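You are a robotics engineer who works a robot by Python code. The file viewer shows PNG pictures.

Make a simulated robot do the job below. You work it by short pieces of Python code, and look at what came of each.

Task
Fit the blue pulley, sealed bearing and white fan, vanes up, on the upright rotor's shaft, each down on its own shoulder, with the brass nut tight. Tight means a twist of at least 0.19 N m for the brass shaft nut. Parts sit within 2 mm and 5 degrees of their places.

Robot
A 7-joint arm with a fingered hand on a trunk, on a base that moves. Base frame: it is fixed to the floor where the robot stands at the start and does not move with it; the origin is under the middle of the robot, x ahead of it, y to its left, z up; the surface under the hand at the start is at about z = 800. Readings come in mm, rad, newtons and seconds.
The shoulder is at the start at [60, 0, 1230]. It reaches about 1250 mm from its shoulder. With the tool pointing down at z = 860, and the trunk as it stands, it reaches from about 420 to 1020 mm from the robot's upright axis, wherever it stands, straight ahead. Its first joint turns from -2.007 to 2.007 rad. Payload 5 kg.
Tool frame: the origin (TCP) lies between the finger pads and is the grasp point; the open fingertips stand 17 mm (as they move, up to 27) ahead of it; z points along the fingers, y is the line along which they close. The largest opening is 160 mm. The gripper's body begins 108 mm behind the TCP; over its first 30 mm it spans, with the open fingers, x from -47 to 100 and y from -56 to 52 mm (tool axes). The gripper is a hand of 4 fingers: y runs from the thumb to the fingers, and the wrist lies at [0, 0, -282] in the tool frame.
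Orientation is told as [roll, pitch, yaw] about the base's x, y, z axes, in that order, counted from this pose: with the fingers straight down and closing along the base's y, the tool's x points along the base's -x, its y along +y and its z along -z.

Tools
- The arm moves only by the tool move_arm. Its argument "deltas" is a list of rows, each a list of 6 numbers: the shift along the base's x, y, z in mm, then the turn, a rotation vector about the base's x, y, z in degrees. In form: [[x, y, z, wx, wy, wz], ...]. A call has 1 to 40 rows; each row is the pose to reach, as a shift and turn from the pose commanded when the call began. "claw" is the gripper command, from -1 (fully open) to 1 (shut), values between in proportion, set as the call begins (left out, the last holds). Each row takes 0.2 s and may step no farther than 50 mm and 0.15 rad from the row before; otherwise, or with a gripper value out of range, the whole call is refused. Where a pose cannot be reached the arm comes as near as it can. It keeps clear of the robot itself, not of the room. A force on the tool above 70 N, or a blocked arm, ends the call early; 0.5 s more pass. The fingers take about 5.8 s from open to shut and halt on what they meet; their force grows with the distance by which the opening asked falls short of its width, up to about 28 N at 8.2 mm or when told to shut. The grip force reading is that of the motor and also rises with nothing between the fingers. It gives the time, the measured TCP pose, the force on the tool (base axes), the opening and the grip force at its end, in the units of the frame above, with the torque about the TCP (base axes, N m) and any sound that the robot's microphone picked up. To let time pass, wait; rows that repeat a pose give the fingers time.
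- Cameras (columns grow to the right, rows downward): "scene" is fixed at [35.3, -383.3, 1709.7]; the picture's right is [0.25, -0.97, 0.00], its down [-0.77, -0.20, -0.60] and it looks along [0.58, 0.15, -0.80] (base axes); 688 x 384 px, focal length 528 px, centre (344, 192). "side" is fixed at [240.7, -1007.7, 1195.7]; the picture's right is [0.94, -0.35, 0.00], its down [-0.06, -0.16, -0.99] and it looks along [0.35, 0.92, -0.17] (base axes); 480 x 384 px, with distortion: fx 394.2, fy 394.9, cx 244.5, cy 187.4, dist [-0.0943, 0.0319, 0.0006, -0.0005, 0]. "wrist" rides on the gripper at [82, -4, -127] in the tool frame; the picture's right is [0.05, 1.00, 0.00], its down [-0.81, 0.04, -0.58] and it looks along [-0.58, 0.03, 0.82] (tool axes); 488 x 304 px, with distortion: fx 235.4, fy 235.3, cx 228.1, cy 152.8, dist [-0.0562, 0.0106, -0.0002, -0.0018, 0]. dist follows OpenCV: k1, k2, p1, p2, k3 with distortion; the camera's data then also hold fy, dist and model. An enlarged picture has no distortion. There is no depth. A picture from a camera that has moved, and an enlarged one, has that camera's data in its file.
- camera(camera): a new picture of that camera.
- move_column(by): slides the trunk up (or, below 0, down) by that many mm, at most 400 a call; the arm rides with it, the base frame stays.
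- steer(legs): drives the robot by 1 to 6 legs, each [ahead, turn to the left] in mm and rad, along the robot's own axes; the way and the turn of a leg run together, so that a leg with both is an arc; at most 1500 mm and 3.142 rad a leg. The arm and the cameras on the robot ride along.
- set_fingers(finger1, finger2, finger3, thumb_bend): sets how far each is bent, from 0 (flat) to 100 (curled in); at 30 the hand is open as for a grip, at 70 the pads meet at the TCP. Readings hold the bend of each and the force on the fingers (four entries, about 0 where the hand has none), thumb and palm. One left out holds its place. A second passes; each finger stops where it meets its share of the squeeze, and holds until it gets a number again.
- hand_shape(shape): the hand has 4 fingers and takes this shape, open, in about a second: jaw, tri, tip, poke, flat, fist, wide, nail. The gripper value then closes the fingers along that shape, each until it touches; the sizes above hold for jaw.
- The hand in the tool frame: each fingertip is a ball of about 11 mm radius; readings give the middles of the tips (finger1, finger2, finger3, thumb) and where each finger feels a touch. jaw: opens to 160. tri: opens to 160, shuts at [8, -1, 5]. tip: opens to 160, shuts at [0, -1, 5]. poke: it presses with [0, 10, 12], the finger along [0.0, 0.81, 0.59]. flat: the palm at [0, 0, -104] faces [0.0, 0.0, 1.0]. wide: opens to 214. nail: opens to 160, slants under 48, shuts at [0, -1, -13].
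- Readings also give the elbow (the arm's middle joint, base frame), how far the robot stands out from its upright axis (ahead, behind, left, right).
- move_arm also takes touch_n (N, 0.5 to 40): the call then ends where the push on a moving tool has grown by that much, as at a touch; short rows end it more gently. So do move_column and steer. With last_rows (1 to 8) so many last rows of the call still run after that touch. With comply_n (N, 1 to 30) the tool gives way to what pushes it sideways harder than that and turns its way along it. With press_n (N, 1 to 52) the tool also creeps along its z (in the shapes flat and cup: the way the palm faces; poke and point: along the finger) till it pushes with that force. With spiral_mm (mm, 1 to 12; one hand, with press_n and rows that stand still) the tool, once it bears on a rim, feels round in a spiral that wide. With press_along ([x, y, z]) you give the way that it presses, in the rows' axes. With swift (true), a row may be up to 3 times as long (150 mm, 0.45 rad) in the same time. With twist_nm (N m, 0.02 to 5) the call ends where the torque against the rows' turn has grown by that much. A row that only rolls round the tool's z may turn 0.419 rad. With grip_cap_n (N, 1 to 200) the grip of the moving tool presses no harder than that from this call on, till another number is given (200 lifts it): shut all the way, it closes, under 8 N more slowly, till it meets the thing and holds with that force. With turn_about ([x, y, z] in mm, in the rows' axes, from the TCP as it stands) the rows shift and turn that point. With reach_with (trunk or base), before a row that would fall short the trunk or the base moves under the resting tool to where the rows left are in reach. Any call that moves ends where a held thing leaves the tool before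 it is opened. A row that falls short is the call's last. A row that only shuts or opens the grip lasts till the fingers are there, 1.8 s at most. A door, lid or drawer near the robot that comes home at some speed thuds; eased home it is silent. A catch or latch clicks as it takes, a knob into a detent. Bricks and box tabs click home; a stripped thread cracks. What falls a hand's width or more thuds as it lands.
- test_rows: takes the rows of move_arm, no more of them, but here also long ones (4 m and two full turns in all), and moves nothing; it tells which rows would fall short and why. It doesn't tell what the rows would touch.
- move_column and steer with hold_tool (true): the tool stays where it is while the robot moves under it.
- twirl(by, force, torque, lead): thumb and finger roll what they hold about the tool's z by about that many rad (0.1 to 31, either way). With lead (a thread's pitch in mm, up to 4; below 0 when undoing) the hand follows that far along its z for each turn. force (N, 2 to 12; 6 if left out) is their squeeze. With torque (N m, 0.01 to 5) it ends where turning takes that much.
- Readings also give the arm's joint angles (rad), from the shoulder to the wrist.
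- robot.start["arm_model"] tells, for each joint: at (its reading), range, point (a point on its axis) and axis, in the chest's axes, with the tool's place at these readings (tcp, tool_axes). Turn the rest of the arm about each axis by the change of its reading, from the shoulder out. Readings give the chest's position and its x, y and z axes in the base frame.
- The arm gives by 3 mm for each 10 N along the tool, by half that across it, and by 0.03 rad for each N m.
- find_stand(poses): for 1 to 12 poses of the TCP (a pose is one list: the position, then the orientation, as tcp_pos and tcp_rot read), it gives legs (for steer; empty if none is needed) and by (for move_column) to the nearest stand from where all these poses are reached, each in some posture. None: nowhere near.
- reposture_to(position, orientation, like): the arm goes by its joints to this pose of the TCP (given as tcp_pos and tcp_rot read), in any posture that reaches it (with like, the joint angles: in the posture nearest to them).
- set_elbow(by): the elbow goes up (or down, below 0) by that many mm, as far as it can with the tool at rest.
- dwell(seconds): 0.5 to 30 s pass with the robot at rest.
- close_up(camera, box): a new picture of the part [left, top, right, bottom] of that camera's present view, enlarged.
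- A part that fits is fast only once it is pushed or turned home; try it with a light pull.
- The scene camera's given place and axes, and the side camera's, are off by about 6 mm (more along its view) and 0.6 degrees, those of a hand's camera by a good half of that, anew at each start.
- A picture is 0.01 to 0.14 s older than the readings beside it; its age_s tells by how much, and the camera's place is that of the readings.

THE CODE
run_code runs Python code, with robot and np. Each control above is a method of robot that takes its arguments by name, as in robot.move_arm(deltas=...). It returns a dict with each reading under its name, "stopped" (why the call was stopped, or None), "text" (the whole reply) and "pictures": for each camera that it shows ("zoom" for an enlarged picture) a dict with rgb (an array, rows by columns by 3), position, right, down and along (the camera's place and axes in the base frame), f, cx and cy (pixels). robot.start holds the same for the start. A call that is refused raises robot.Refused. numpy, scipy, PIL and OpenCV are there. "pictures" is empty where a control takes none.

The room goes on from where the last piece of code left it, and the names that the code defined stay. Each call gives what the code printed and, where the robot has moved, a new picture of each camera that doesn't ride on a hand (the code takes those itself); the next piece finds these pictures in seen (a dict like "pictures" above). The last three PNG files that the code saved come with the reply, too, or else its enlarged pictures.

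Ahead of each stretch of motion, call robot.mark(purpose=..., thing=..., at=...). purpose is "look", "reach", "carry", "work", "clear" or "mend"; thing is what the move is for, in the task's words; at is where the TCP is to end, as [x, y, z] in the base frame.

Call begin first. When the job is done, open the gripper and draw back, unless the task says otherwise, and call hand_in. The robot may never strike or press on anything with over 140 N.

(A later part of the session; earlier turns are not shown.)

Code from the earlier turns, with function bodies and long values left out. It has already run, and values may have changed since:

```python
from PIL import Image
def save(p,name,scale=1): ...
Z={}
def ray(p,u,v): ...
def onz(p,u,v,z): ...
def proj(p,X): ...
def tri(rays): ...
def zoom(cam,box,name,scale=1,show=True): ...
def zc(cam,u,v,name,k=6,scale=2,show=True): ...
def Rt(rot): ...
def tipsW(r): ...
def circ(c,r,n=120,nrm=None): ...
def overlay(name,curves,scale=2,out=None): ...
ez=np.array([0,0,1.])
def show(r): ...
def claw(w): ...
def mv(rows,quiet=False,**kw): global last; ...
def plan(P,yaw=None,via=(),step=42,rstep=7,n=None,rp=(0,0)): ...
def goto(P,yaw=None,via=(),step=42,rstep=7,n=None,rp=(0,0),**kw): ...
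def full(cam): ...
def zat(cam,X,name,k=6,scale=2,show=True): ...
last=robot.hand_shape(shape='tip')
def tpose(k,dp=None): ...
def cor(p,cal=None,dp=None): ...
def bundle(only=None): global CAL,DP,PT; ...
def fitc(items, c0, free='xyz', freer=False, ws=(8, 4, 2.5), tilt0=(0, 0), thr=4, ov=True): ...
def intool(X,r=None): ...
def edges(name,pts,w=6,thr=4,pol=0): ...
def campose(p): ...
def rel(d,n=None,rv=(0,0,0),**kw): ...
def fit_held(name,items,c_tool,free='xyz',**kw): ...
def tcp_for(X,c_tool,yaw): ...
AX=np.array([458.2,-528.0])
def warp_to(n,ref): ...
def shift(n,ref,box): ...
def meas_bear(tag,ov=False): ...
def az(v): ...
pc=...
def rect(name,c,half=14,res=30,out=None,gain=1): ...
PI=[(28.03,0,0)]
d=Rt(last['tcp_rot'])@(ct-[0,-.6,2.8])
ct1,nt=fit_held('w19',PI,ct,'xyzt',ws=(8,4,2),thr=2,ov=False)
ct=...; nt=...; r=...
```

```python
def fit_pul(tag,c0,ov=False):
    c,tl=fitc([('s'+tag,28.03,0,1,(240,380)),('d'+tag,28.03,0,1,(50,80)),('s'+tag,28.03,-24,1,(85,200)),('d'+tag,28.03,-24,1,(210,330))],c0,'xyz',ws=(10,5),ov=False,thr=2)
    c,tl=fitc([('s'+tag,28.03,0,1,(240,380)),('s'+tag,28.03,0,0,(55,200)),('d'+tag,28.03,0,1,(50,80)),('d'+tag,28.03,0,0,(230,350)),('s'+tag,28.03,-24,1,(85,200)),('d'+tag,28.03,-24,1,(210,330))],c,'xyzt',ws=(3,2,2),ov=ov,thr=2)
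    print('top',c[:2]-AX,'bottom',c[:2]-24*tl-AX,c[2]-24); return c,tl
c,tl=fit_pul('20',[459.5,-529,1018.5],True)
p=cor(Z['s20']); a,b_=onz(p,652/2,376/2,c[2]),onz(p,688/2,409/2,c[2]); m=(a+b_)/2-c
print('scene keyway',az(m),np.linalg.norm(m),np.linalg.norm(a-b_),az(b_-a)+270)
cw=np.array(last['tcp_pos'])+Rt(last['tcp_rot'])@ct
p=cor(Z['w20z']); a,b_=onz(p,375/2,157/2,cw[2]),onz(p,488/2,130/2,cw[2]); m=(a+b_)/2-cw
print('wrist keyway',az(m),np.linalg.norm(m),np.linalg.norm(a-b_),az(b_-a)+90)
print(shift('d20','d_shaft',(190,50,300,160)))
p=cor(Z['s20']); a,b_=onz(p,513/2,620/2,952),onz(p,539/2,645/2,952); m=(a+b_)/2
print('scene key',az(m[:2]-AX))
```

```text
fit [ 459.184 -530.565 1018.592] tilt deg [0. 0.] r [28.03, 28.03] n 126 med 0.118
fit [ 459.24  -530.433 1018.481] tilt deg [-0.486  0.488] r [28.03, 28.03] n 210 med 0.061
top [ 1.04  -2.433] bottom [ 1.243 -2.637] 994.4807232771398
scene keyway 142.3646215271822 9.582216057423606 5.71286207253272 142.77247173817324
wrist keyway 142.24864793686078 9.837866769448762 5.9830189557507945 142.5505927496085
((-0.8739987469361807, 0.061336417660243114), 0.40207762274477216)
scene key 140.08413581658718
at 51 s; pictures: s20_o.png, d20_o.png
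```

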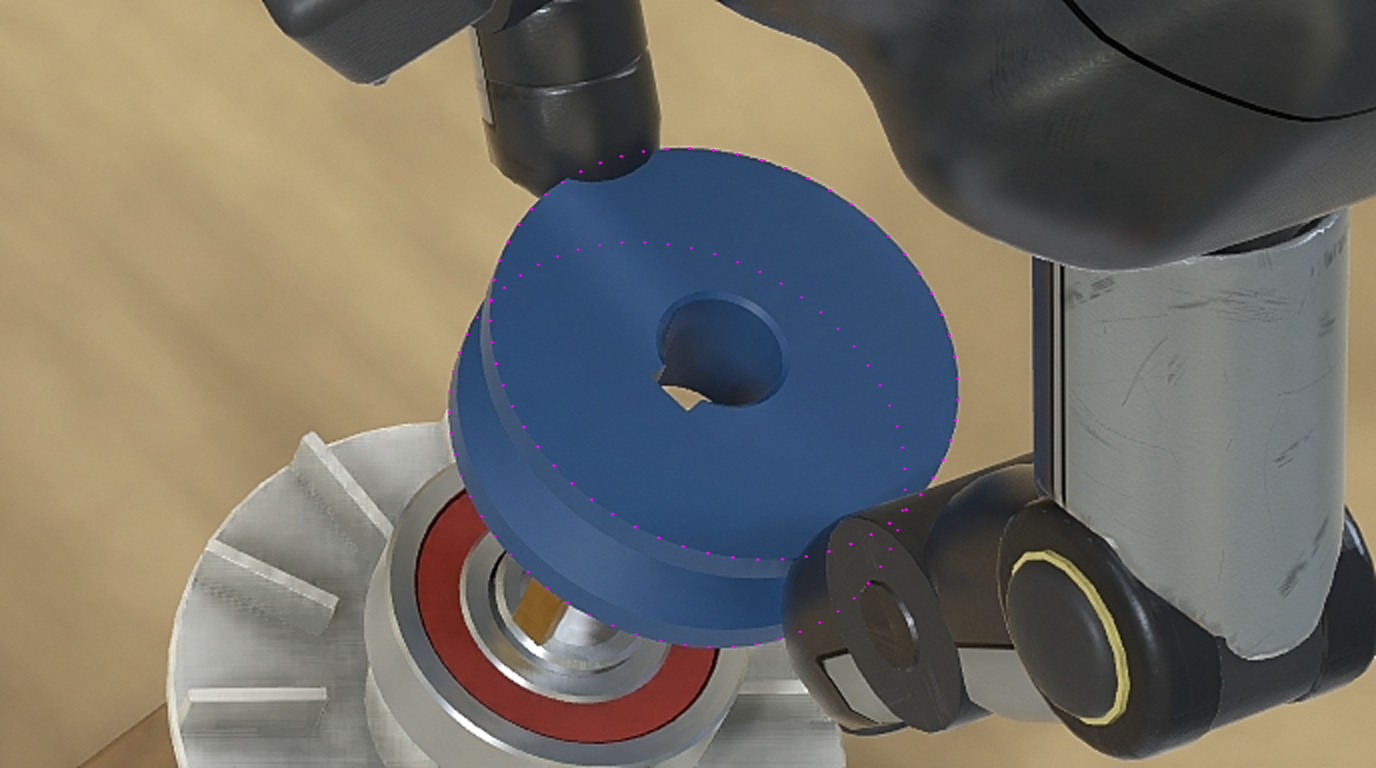

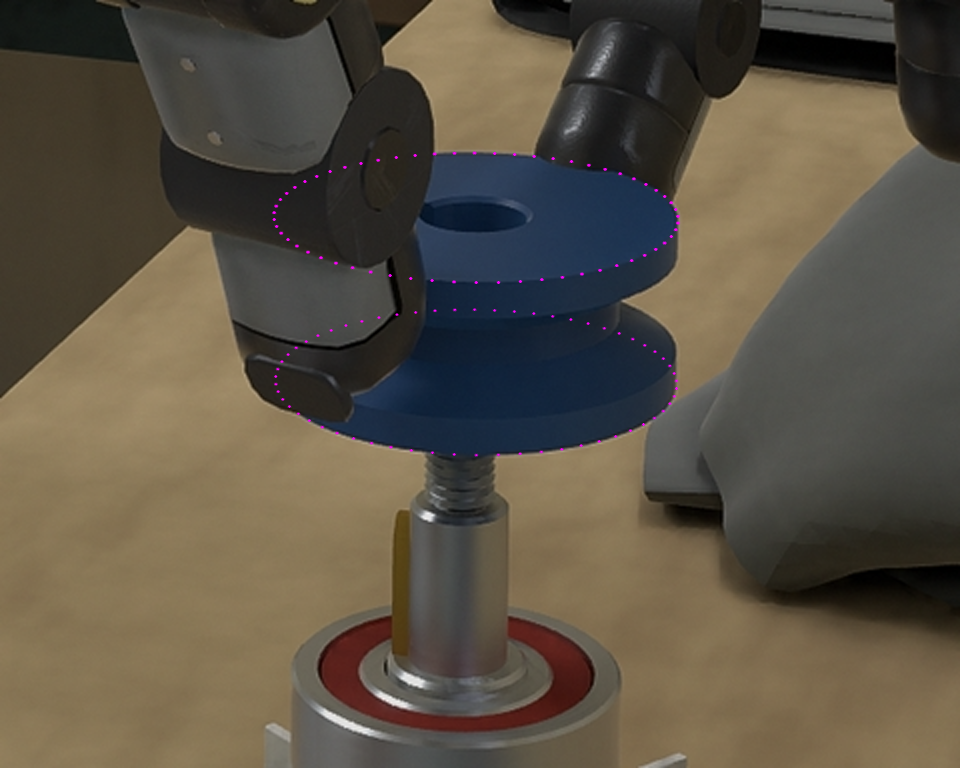

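```python
AX=np.array([458.15,-527.9])
r=mv([[-1.15,2.6,-z,.3,.45,-1.9] for z in (2,5,9,13,16.5)],touch_n=3,quiet=True); show(r)
def meas_pul(tag,ov=True):
    C=np.array(last['tcp_pos'])
    zat('side',C-18*ez,'d'+tag,k=5.5,show=False); zat('scene',C-15*ez,'s'+tag,k=6,show=False)
    return fit_pul(tag,[AX[0],AX[1],C[2]-3.2],ov)
c,tl=meas_pul('21')
zat('wrist',c,'w21',k=5)
```

```text
{'t': 52.6, 'stopped': None, 'tcp_pos': [459.1, -527.5, 1005.2], 'tcp_rot': [-0.005, 0.02, -1.004], 'ft_force': [0.4, -0.5, -2.7], 'ft_torque': [-0.01, -0.01, -0.02], 'width': 50.2, 'grasp_force': 14.0, 'fingertips': [[29.7, 102.5, 1.9], [0.1, 34.4, 5.9], [-29.5, 94.5, 4.2], [0.4, -38.0, 3.6]], 'finger forces': [0.0, 12.9, 0.1, 0.0, 12.8, 0.0]}
fit [ 458.37  -528.588 1002.05 ] tilt deg [0. 0.] r [28.03, 28.03] n 121 med 0.064
fit [ 458.43  -528.529 1002.032] tilt deg [0.174 0.154] r [28.03, 28.03] n 202 med 0.064
top [ 0.28  -0.629] bottom [ 0.208 -0.693] 978.0319615659031
at 53 s; pictures: scene, side, d21_o.png, s21_o.png, w21.png
```

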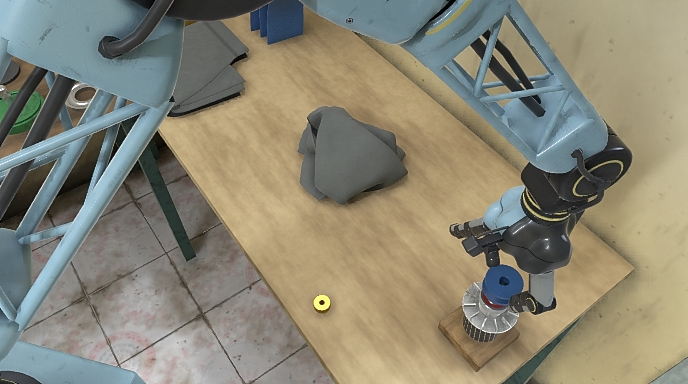

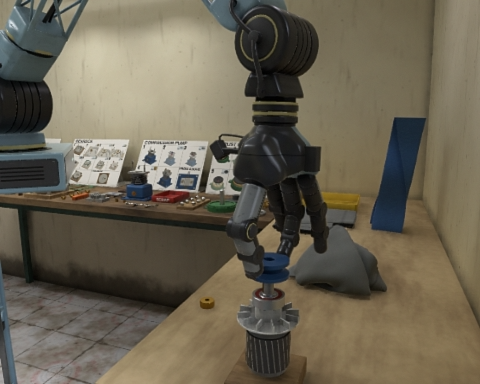

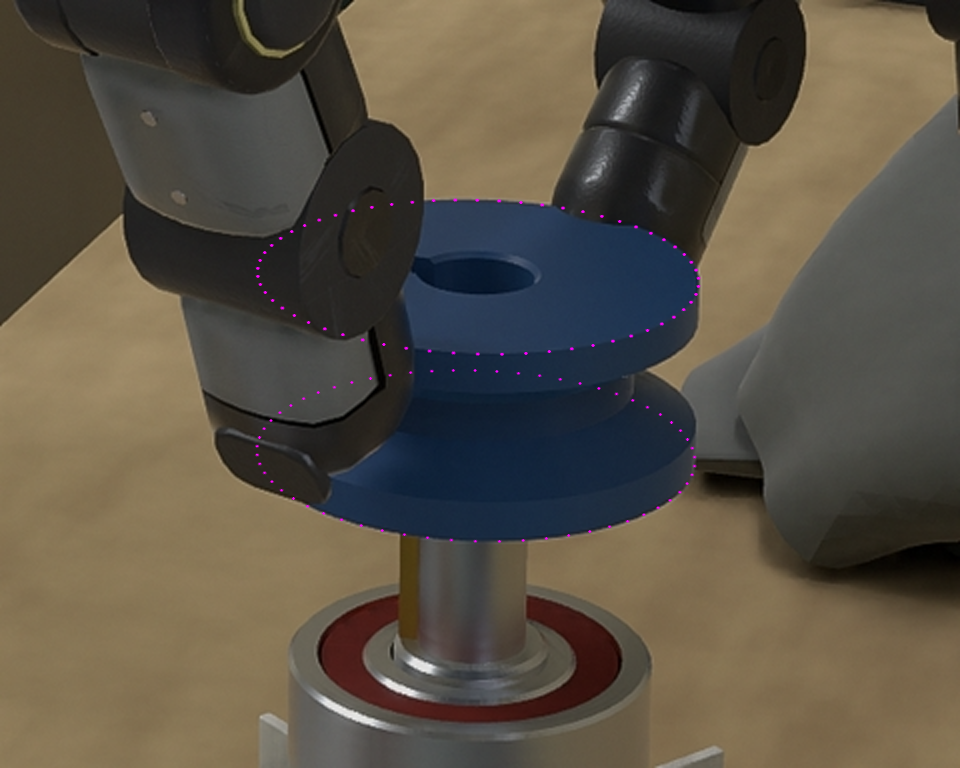

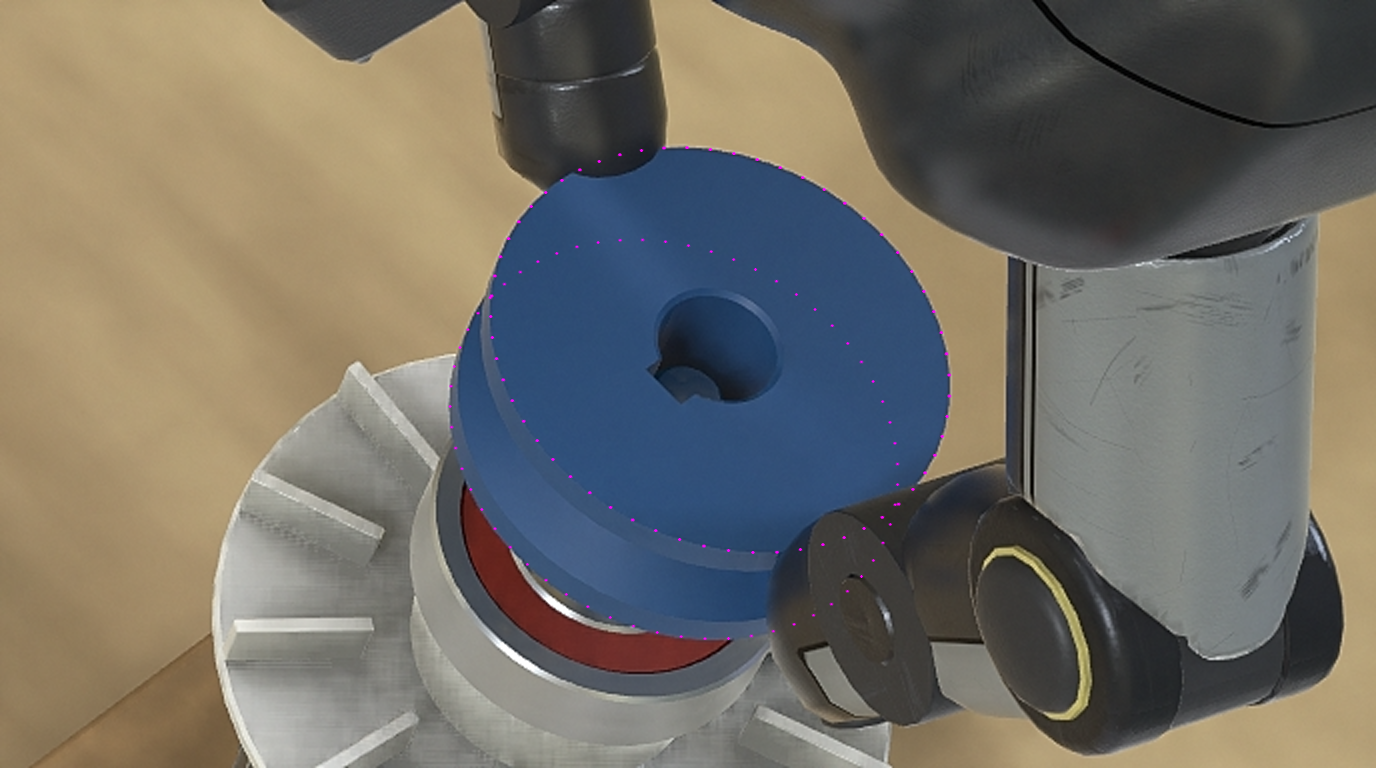

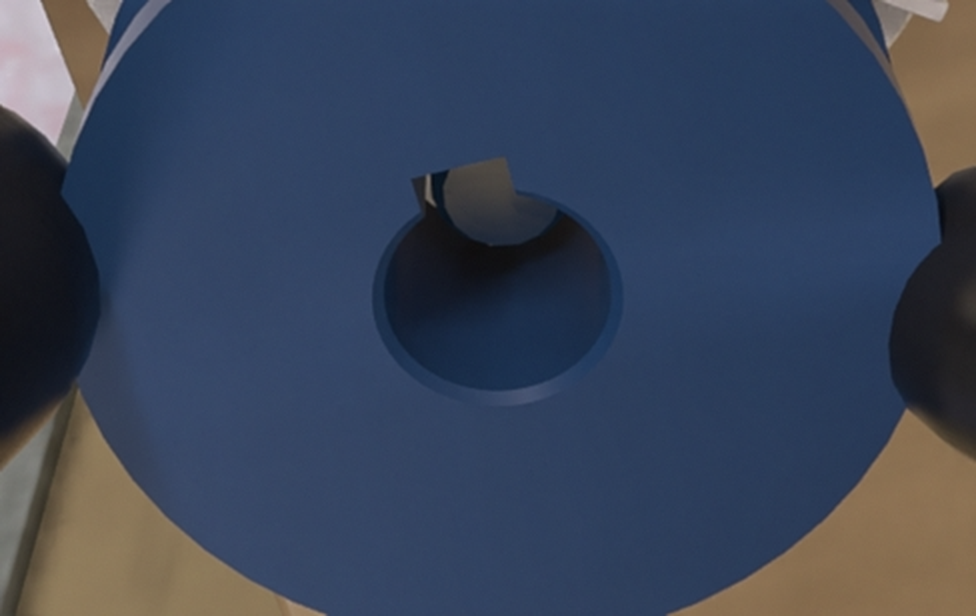

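```python
r=mv([[-.3,.75,-z,0,0,0] for z in (.7,2,3.5,5,7,9,12,16,20,23,25,26.5,28)],touch_n=6)
c,tl=meas_pul('22')
zat('wrist',c,'w22',k=4)
```

```text
t: 55.5
tcp_pos: [460.0, -525.6, 979.2]
tcp_rot: [-0.005, 0.018, -1.004]
ft_force: [0.1, -2.9, 1.8]
ft_torque: [0.0, -0.03, 0.01]
width: 50.2
grasp_force: 13.5
shape: tip
bend: [19.0, 58.0, 27.0, 57.0]
finger forces: [0.0, 12.7, 0.0, 0.0, 13.6, 0.0]
fingertips: [[29.7, 102.5, 1.9], [0.6, 33.6, 5.5], [-29.5, 94.5, 4.2], [0.4, -38.0, 3.6]]
touch: [-, [0.8, 27.4, 6.1], -, [-1.0, -28.6, 3.4]]
joint angles: [0.822, 0.677, -0.129, 1.794, 0.12, 0.696, -1.587]
elbow: [291.5, -256.7, 1592.3]
joints allow a turn about the tool's z of: [5.411, -2.269]
trunk travel left (down, up): [-585.0, 405.0]
robot x, y, heading: [-0.2, 1.1, -0.002]
stands out: [571.0, 310.0, 350.0, 599.0]
chest position: [-0.2, 0.0, 1229.1]
chest axes: [[1.0, 0.0, 0.0], [0.0, 1.0, 0.0003], [0.0, -0.0003, 1.0]]
fit [ 458.076 -527.772  975.961] tilt deg [0. 0.] r [28.03, 28.03] n 133 med 0.099
fit [ 458.166 -527.69   975.929] tilt deg [0.077 0.309] r [28.03, 28.03] n 216 med 0.061
top [0.016 0.21 ] bottom [-0.016  0.081] 951.9285557875681
at 56 s; pictures: scene, side, d22_o.png, s22_o.png, w22.png
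```

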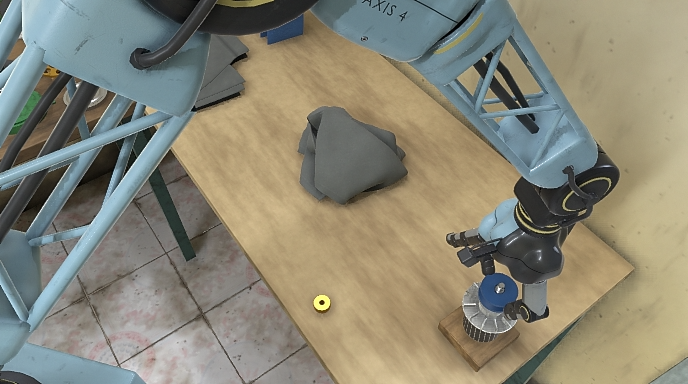

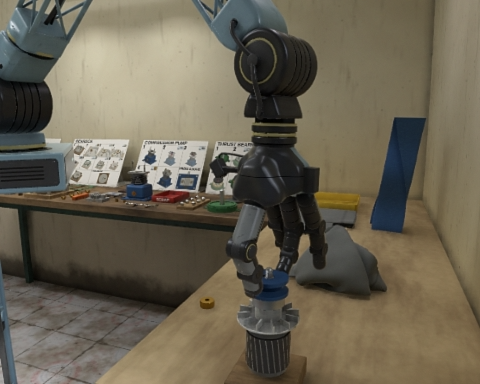

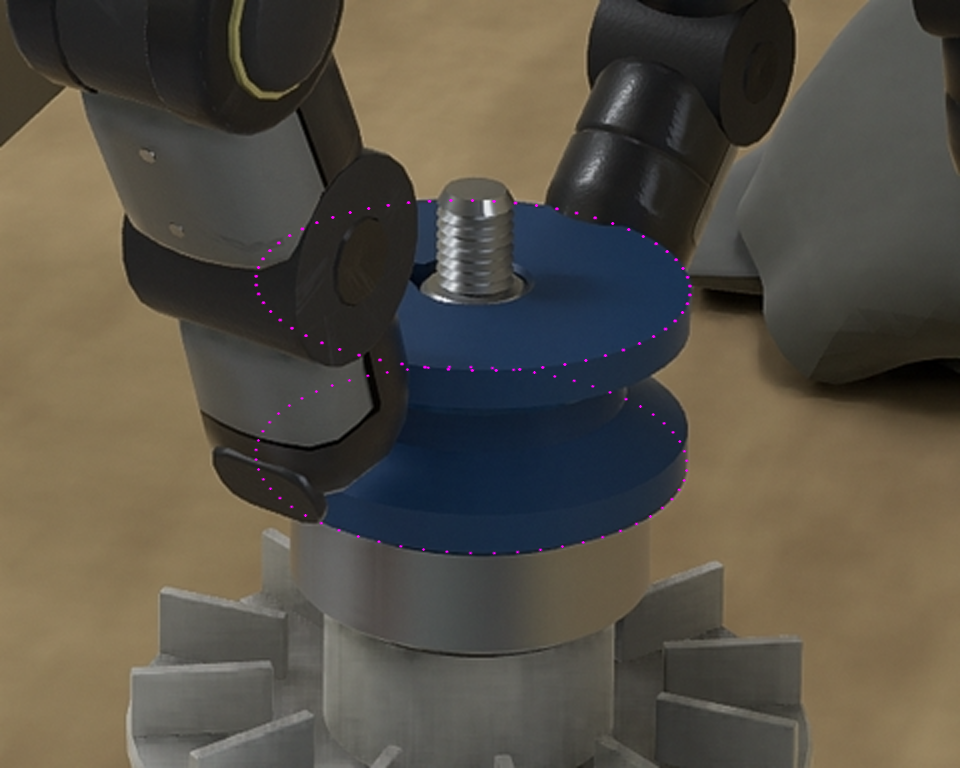

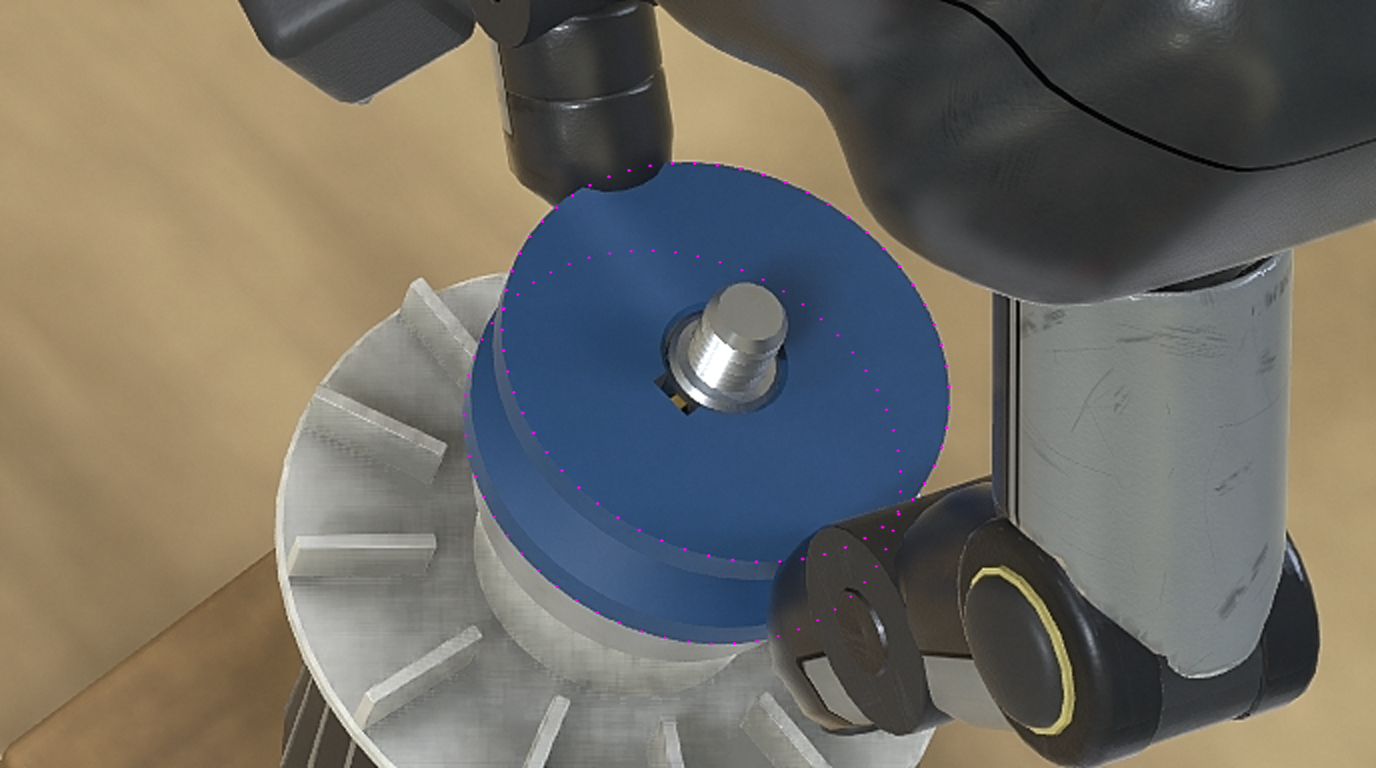

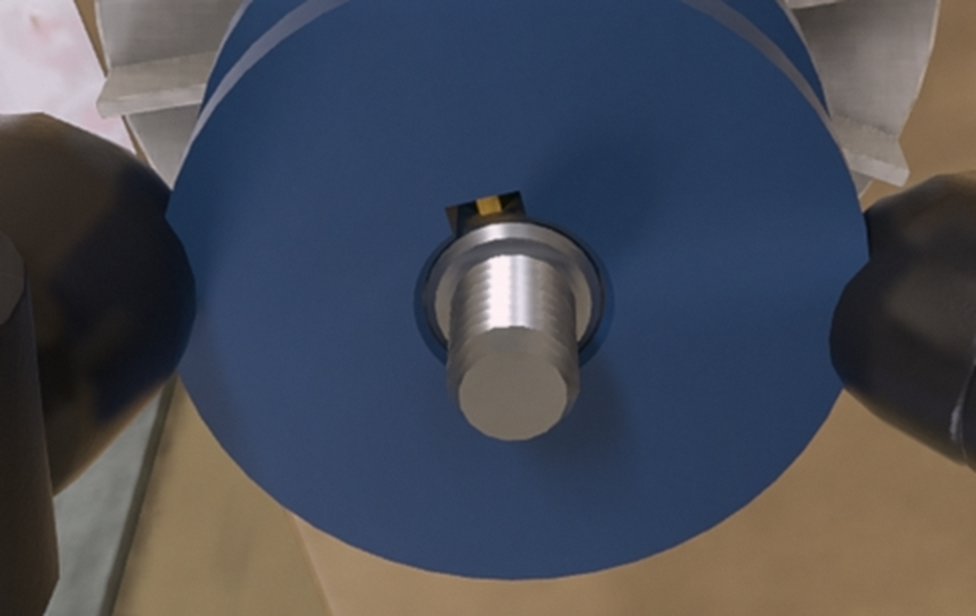

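```python
zat('scene',PT['nut'],'s_nut',show=False); zat('side',PT['nut'],'d_nut',show=False)
nc,_=fitc([('s_nut',5.2,0,1),('d_nut',5.2,0,1)],PT['nut'],'xyz',True,ws=(4,2,2),ov=False)
fitc([('s_nut',15,0,-1)],nc,'xy',True,ws=(4,2,2),ov=False)
robot.mark(purpose='clear',thing='blue pulley',at=[460,-526,1018])
r=mv([[0,-.3,z,0,0,0] for z in (.7,1.4,3,10,25,41)],claw=claw(68),quiet=True); show(r)
robot.mark(purpose='reach',thing='brass nut',at=[443,-245,818])
rows=plan([nc[0]+1,nc[1]+.6,841],-57.5,via=[[455,-440,1035],[443,-250,950]])
print(robot.test_rows(deltas=[[float(x) for x in q] for q in rows])['text'])
r=mv(rows,claw=claw(45),quiet=True); show(r)
zat('wrist',nc,'w23',k=4)
zat('scene',nc,'s23',show=False)
zat('side',[458,-528,965],'d23',k=6)
```

```text
fit [ 441.96  -245.217  813.99 ] tilt deg [0. 0.] r [5.28] n 240 med 0.041
fit [ 441.866 -245.218  813.99 ] tilt deg [0. 0.] r [15.06] n 120 med 0.025
{'t': 59.0, 'stopped': None, 'tcp_pos': [459.2, -525.7, 1017.7], 'tcp_rot': [-0.005, 0.018, -1.004], 'ft_force': [-0.5, -0.3, 0.7], 'ft_torque': [-0.02, -0.03, 0.03], 'width': 68.2, 'grasp_force': 0.0, 'fingertips': [[29.4, 125.4, -14.8], [0.1, 44.0, 5.7], [-30.0, 124.9, -13.9], [0.1, -46.7, 3.8]], 'finger forces': [0.0, 0.0, 0.0, 0.1, 0.0, 0.0]}
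every row is in reach
fingertips at the last pose, as now bent (base frame): [[532.0, -152.0, 857.0], [480.0, -221.0, 836.0], [564.0, -203.0, 857.0], [403.0, -270.0, 837.0]]
{'t': 61.7, 'stopped': None, 'tcp_pos': [442.0, -245.0, 841.1], 'tcp_rot': [0.004, 0.001, -0.998], 'ft_force': [0.3, 0.1, 0.4], 'ft_torque': [0.01, 0.02, 0.0], 'width': 44.9, 'grasp_force': 0.0, 'fingertips': [[30.5, 119.5, -10.0], [0.0, 33.0, 6.7], [-30.4, 118.6, -10.4], [-0.1, -35.9, 4.0]], 'finger forces': [0.0, 0.1, 0.0, 0.0, 0.0, 0.0]}
at 62 s; pictures: scene, side, w23.png, d23.png
```

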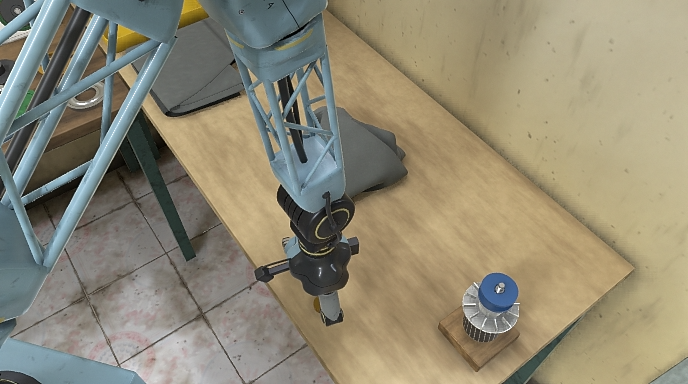

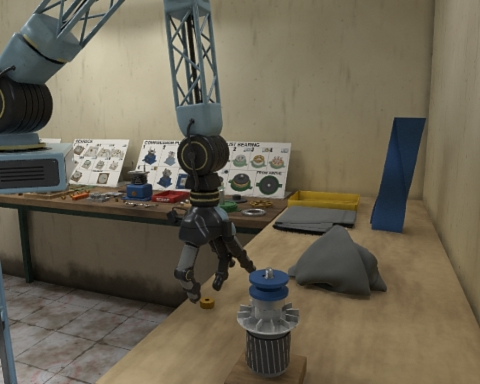

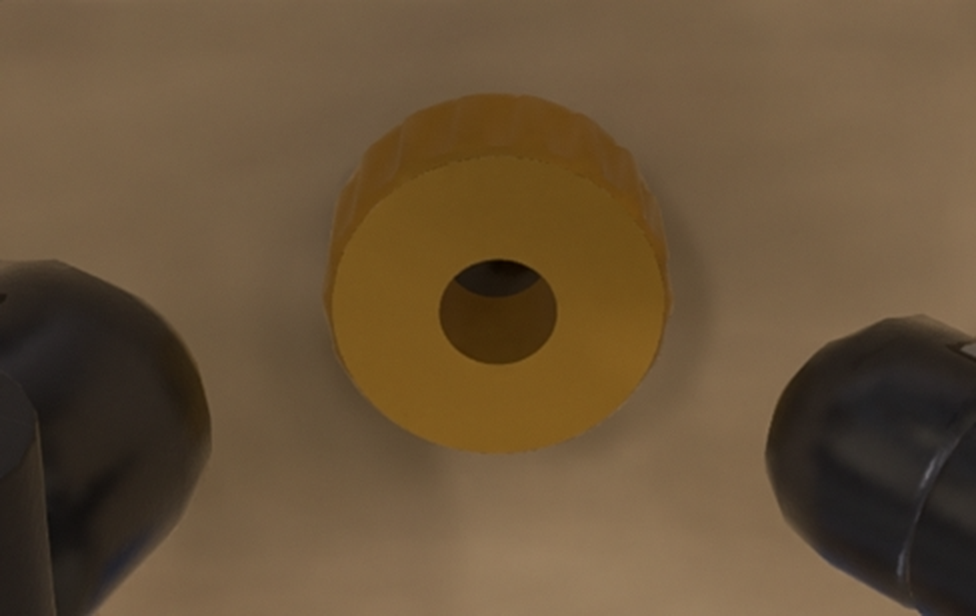

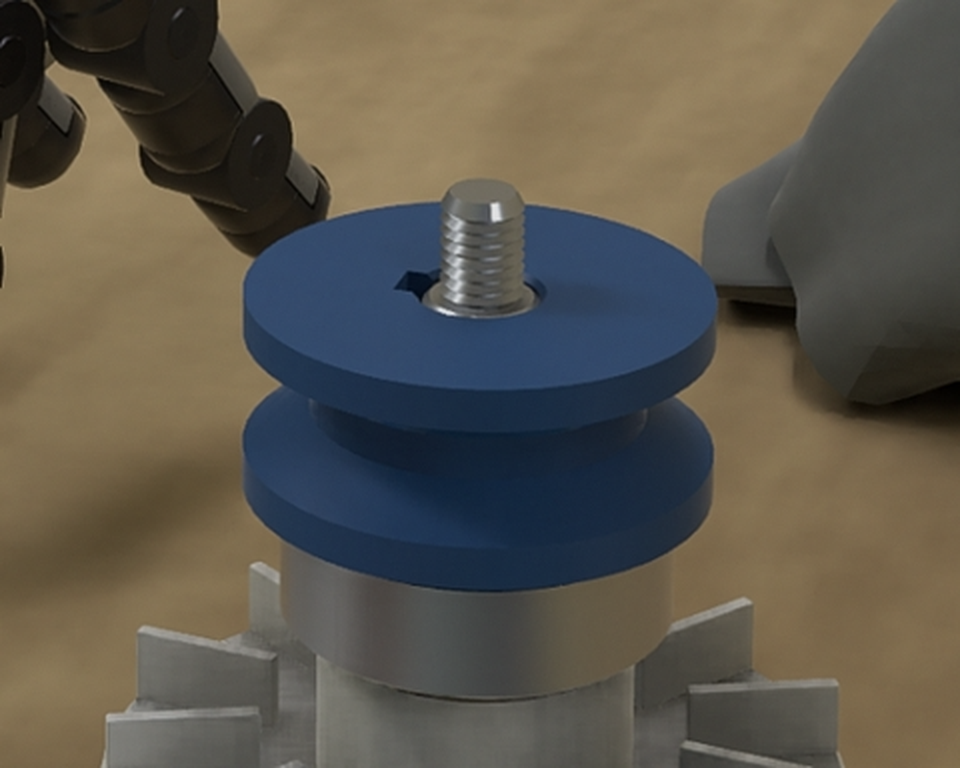

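```python
NI=[(5.28,0,1),(15.06,0,-1)]
ct,nt=fit_held('w23',NI,intool(nc),'xyz',ws=(10,4,2),thr=2,ov=False)
d=Rt(last['tcp_rot'])@(ct-[0,-.6,4.0]); print(d)
r=mv([[d[0],d[1],d[2]*s,0,0,0] for s in (.4,.75,.93,1)],quiet=True); show(r)
zat('wrist',nc,'w24',k=3.6,show=False)
ct,nt=fit_held('w24',NI,[0,-.6,4],'xyz',ws=(10,5,2),thr=2,ov=False)
if abs(ct[0])<0.8 and 2.5<ct[2]<4.9 and abs(r['ft_force'][2])<5:
    r=mv([[0]*6],claw=1,grip_cap_n=10)
    zat('wrist',nc,'w25',k=3.6)
    ct,nt=fit_held('w25',NI,ct,'xyzt',ws=(8,4,2),thr=2,ov=False)
zat('side',nc+10*ez,'d25')
im=Image.fromarray(np.asarray(Z['d23']['rgb']).astype(np.uint8)).crop((200,80,285,170)).resize((765,810),Image.BICUBIC); im.save('thread.png')
```

```text
fit [ 443.008 -244.889  813.839] tilt deg [0. 0.] r [5.28, 15.06] n 207 med 0.057
  in tool [-0.48   0.799 27.264] up-axis in tool (deg) [0.057 0.229]
[  1.501   0.425 -23.259]
{'t': 63.0, 'stopped': None, 'tcp_pos': [443.9, -245.9, 817.4], 'tcp_rot': [0.004, -0.001, -0.998], 'ft_force': [0.3, -0.4, 3.0], 'ft_torque': [-0.02, 0.03, 0.0], 'width': 45.0, 'grasp_force': 0.1, 'fingertips': [[30.0, 121.7, -11.3], [0.0, 33.0, 6.7], [-30.1, 119.4, -11.1], [-0.1, -35.9, 4.0]], 'finger forces': [0.0, 0.5, 0.0, 0.0, 2.0, 0.1]}
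fit [ 442.945 -245.637  813.4  ] tilt deg [0. 0.] r [5.28, 15.06] n 212 med 0.056
  in tool [ 0.743 -0.676  3.997] up-axis in tool (deg) [-0.057  0.229]
t: 64.7
tcp_pos: [443.4, -245.9, 817.2]
tcp_rot: [0.001, 0.0, -0.997]
ft_force: [-1.7, -1.2, 1.5]
mean force: [-0.84, -0.31, 2.86]
ft_torque: [-0.07, 0.09, 0.04]
width: 28.1
grasp_force: 10.2
shape: tip
bend: [12.0, 64.0, 13.0, 62.0]
finger forces: [0.0, 7.8, 0.0, 0.1, 10.4, 0.1]
fingertips: [[29.8, 111.9, -3.8], [-0.1, 21.8, 5.6], [-29.8, 111.4, -2.6], [-0.1, -26.9, 4.5]]
touch: [-, [-1.0, 13.8, 6.5], -, [1.1, -19.3, 7.9]]
joint angles: [0.557, 0.775, -0.014, 2.297, 0.14, 0.07, -1.279]
elbow: [379.1, -199.3, 1555.6]
joints allow a turn about the tool's z of: [5.411, -3.142]
trunk travel left (down, up): [-585.0, 405.0]
robot x, y, heading: [-0.2, 1.1, -0.002]
stands out: [571.0, 310.0, 350.0, 350.0]
chest position: [-0.3, 0.2, 1229.0]
chest axes: [[1.0, 0.0, 0.0], [0.0, 1.0, 0.0001], [0.0, -0.0001, 1.0]]
fit [ 442.003 -246.076  813.516] tilt deg [ 0.2   -0.139] r [5.28, 15.06] n 211 med 0.061
  in tool [ 0.611 -1.273  3.683] up-axis in tool (deg) [-0.225  0.15 ]
at 65 s; pictures: scene, side, w25.png, d25.png, thread.png
```

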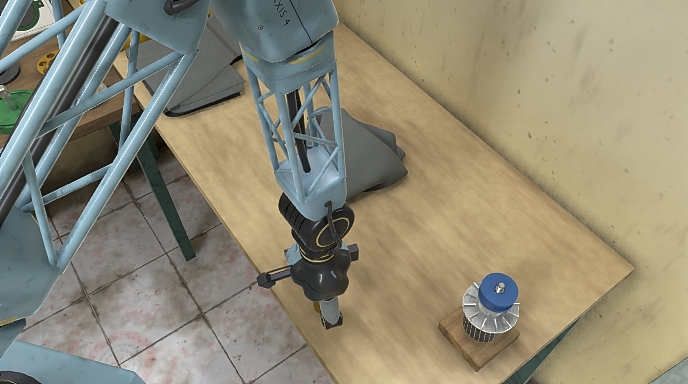

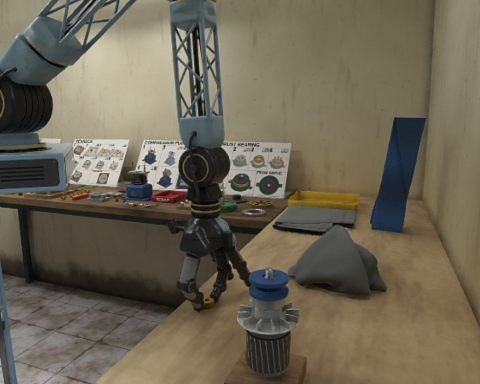

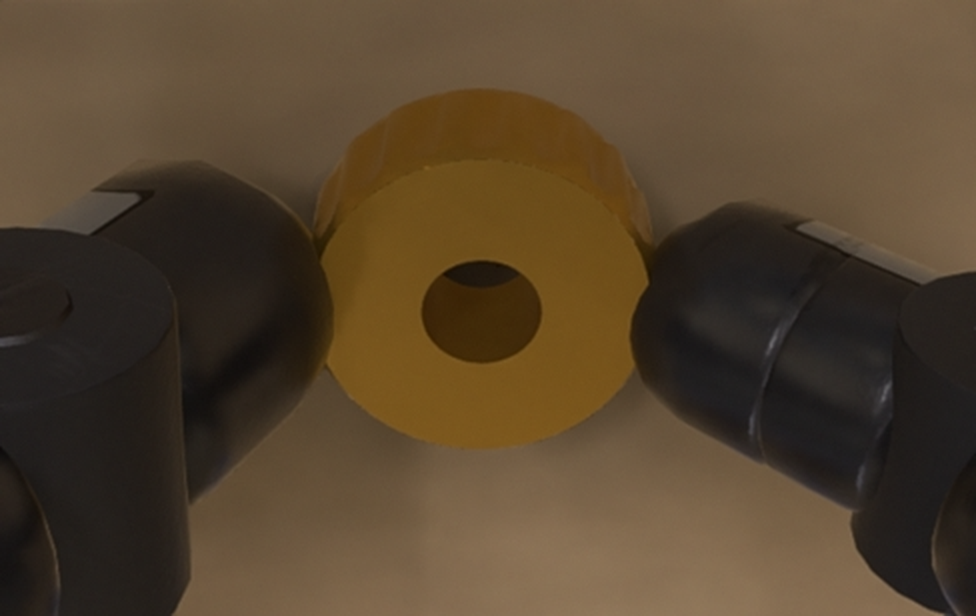

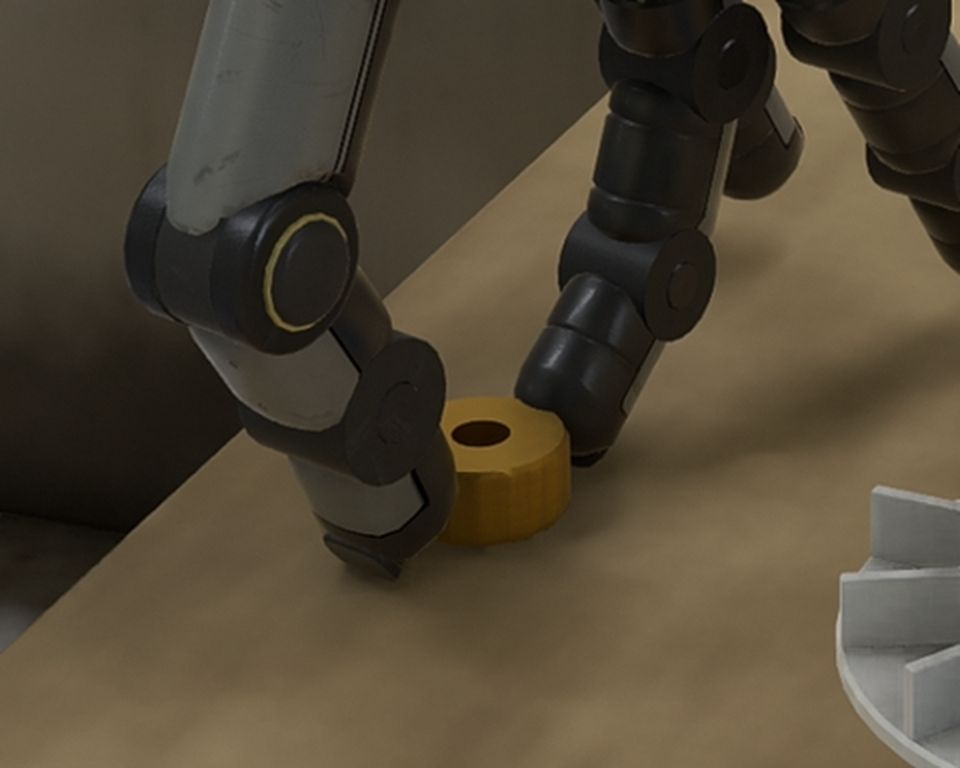

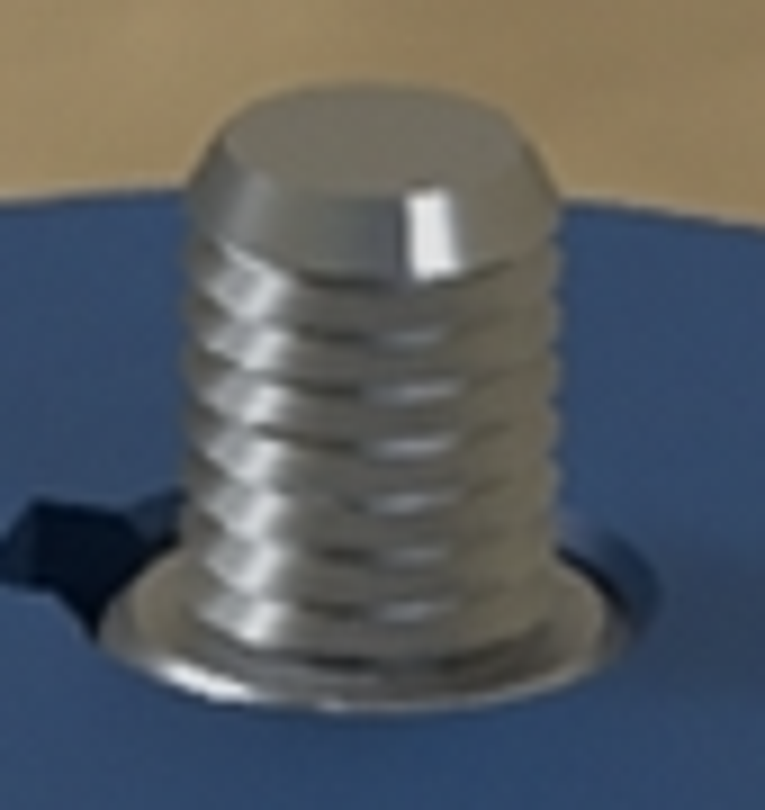

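```python
robot.mark(purpose='carry',thing='brass nut',at=[460,-527,1005])
r=mv([[0,0,z,0,0,0] for z in (3,10,20,30)],quiet=True); show(r)
zat('wrist',np.array(last['tcp_pos'])-4*ez,'w26',k=3.6,show=False)
ct1,nt=fit_held('w26',NI,ct,'xyzt',ws=(8,4,2),thr=2,ov=False)
if np.linalg.norm(ct1-ct)<1.5 and np.degrees(np.linalg.norm(nt[:2]))<4:
    ct=ct1; yaw=-52
    P=tcp_for([458.9,-526.8,988.5+14+4],ct,yaw)
    r=goto(P,yaw,via=[[444,-252,1000],[459,-510,1060]],step=40,quiet=True); show(r)
    C=np.array(last['tcp_pos'])
    zat('wrist',C-10*ez,'w27',k=3)
    ct,nt=fit_held('w27',NI,ct,'xyzt',ws=(8,4,2),thr=2,ov=False)
    zat('side',C-18*ez,'d27',k=6)
    zat('scene',C-10*ez,'s27',k=6)
```

```text
{'t': 65.9, 'stopped': None, 'tcp_pos': [443.5, -244.4, 848.1], 'tcp_rot': [0.004, -0.003, -0.997], 'ft_force': [0.6, 0.2, -0.8], 'ft_torque': [0.02, -0.02, 0.03], 'width': 28.0, 'grasp_force': 10.2, 'fingertips': [[29.7, 98.4, 3.8], [-0.1, 21.8, 5.6], [-30.5, 106.8, -1.0], [-0.1, -26.9, 4.5]], 'finger forces': [0.0, 8.5, 0.1, 0.0, 8.5, 0.0]}
fit [ 441.977 -244.113  845.278] tilt deg [ 1.162 -0.557] r [5.28, 15.06] n 137 med 0.034
  in tool [ 1.076 -1.135  2.815] up-axis in tool (deg) [-1.27   0.902]
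{'t': 68.8, 'stopped': None, 'tcp_pos': [461.6, -529.3, 1009.4], 'tcp_rot': [-0.002, 0.001, -0.911], 'ft_force': [-0.4, -0.1, -0.3], 'ft_torque': [-0.01, 0.01, 0.0], 'width': 27.7, 'grasp_force': 10.1, 'fingertips': [[29.7, 98.4, 3.8], [-0.1, 21.8, 5.6], [-30.5, 106.8, -1.0], [-0.1, -26.9, 4.5]], 'finger forces': [0.0, 8.5, 0.1, 0.0, 8.6, 0.0]}
fit [ 460.475 -529.622 1005.348] tilt deg [-0.758  0.69 ] r [5.28, 15.06] n 171 med 0.031
  in tool [ 0.431 -1.078  4.055] up-axis in tool (deg) [ 1.067 -0.291]
at 69 s; pictures: scene, side, w27.png, d27.png, s27.png
```

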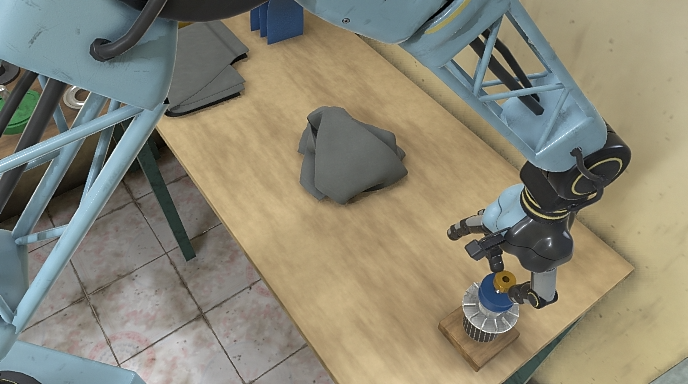

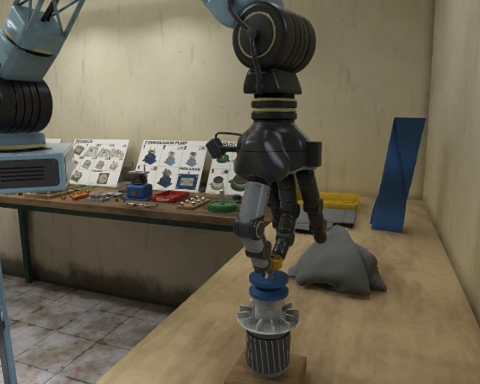

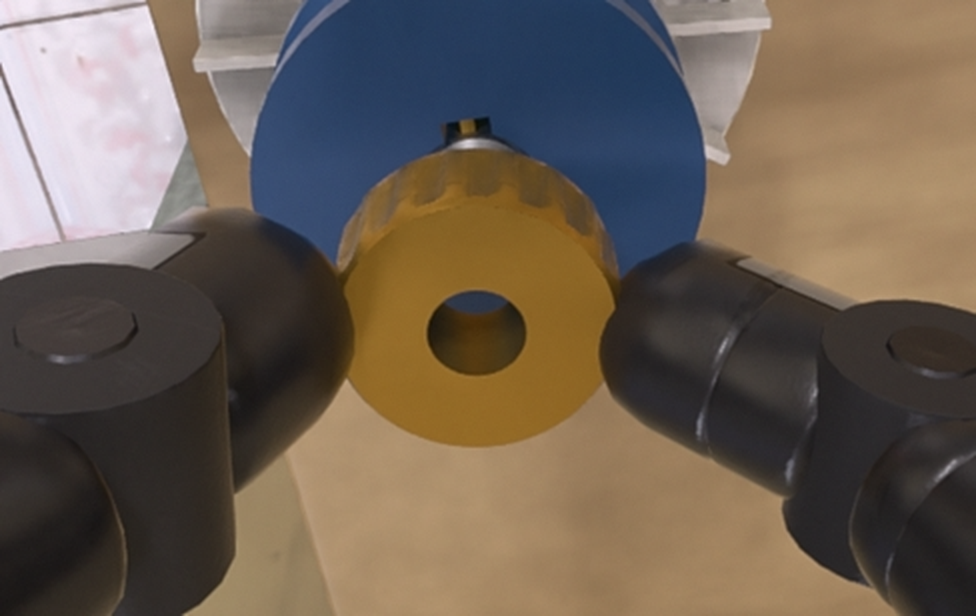

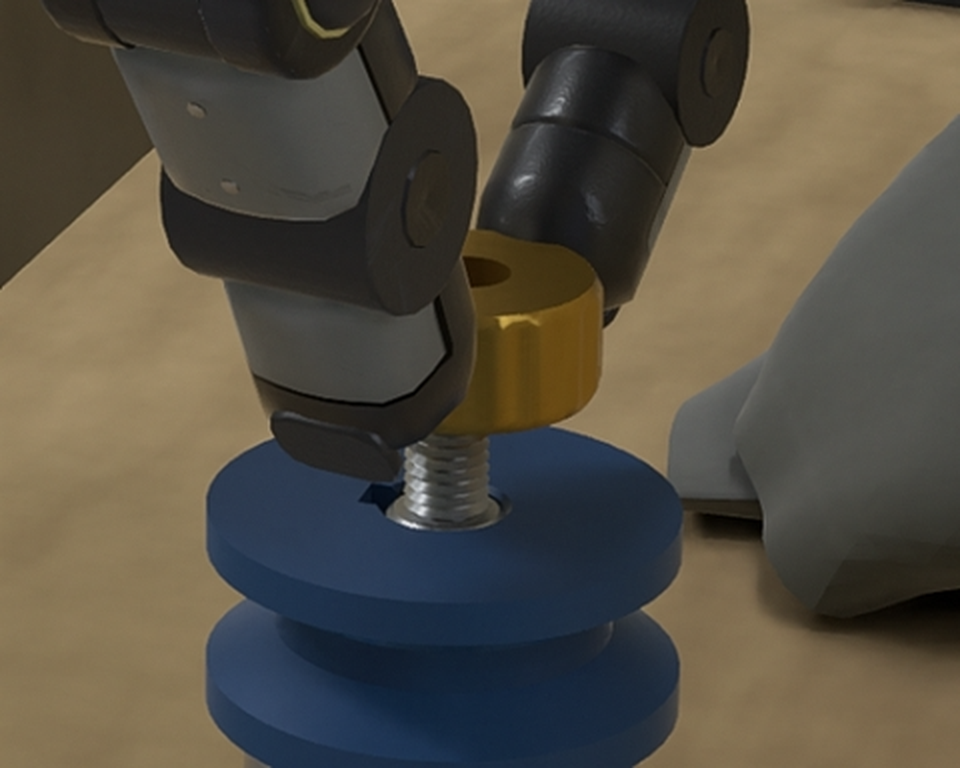

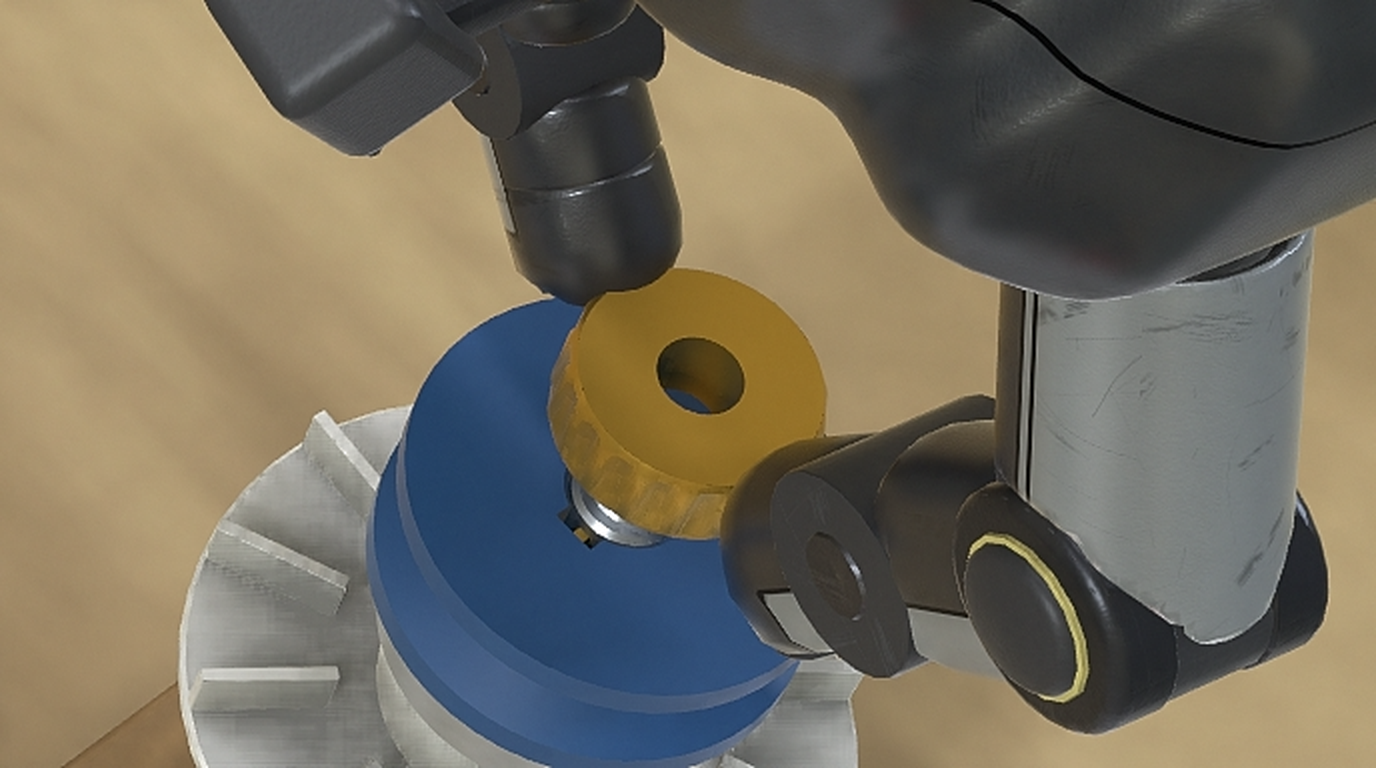

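```python
c0,_=tri([ray(cor(Z['s27']),701/2,375/2),ray(cor(Z['d27']),467/2,271/2)]); print(c0)
c,tl=fitc([('s27',5.28,0,1),('d27',5.28,0,1,(270,420))],c0,'xyz',ws=(4,2,2),thr=2,ov=False)
print(c[:2]-AX)
overlay('d27',[circ(c,5.28,40),circ(c,15.06,60),circ(c-14*ez,15.1,60),circ(c-13*ez,16,60),circ([458.2,-527.9,988.5],4,30)])
overlay('s27',[circ(c,5.28,40),circ(c,15.06,60),circ(c-14*ez,5.28,40),circ(c-13*ez,16,60)])
pw,_=fitc([('w27',28.03,0,1,(20,230))],[459,-527,976],'xyz',ws=(10,5,2),thr=2,ov=False); print('pulley in tool',intool(pw),'nut',ct, 'nut-pulley',np.array(last['tcp_pos'])+Rt(last['tcp_rot'])@ct-pw)
```

```text
[ 459.849 -529.688 1005.224]
fit [ 459.689 -529.704 1005.186] tilt deg [0. 0.] r [5.28] n 171 med 0.04
[ 1.539 -1.804]
fit [ 458.985 -527.754  976.081] tilt deg [0. 0.] r [28.03] n 47 med 0.027
pulley in tool [ 2.791 -1.051 33.324] nut [ 0.431 -1.078  4.055] nut-pulley [ 1.49  -1.869 29.267]
at 69 s; pictures: d27_o.png, s27_o.png
```

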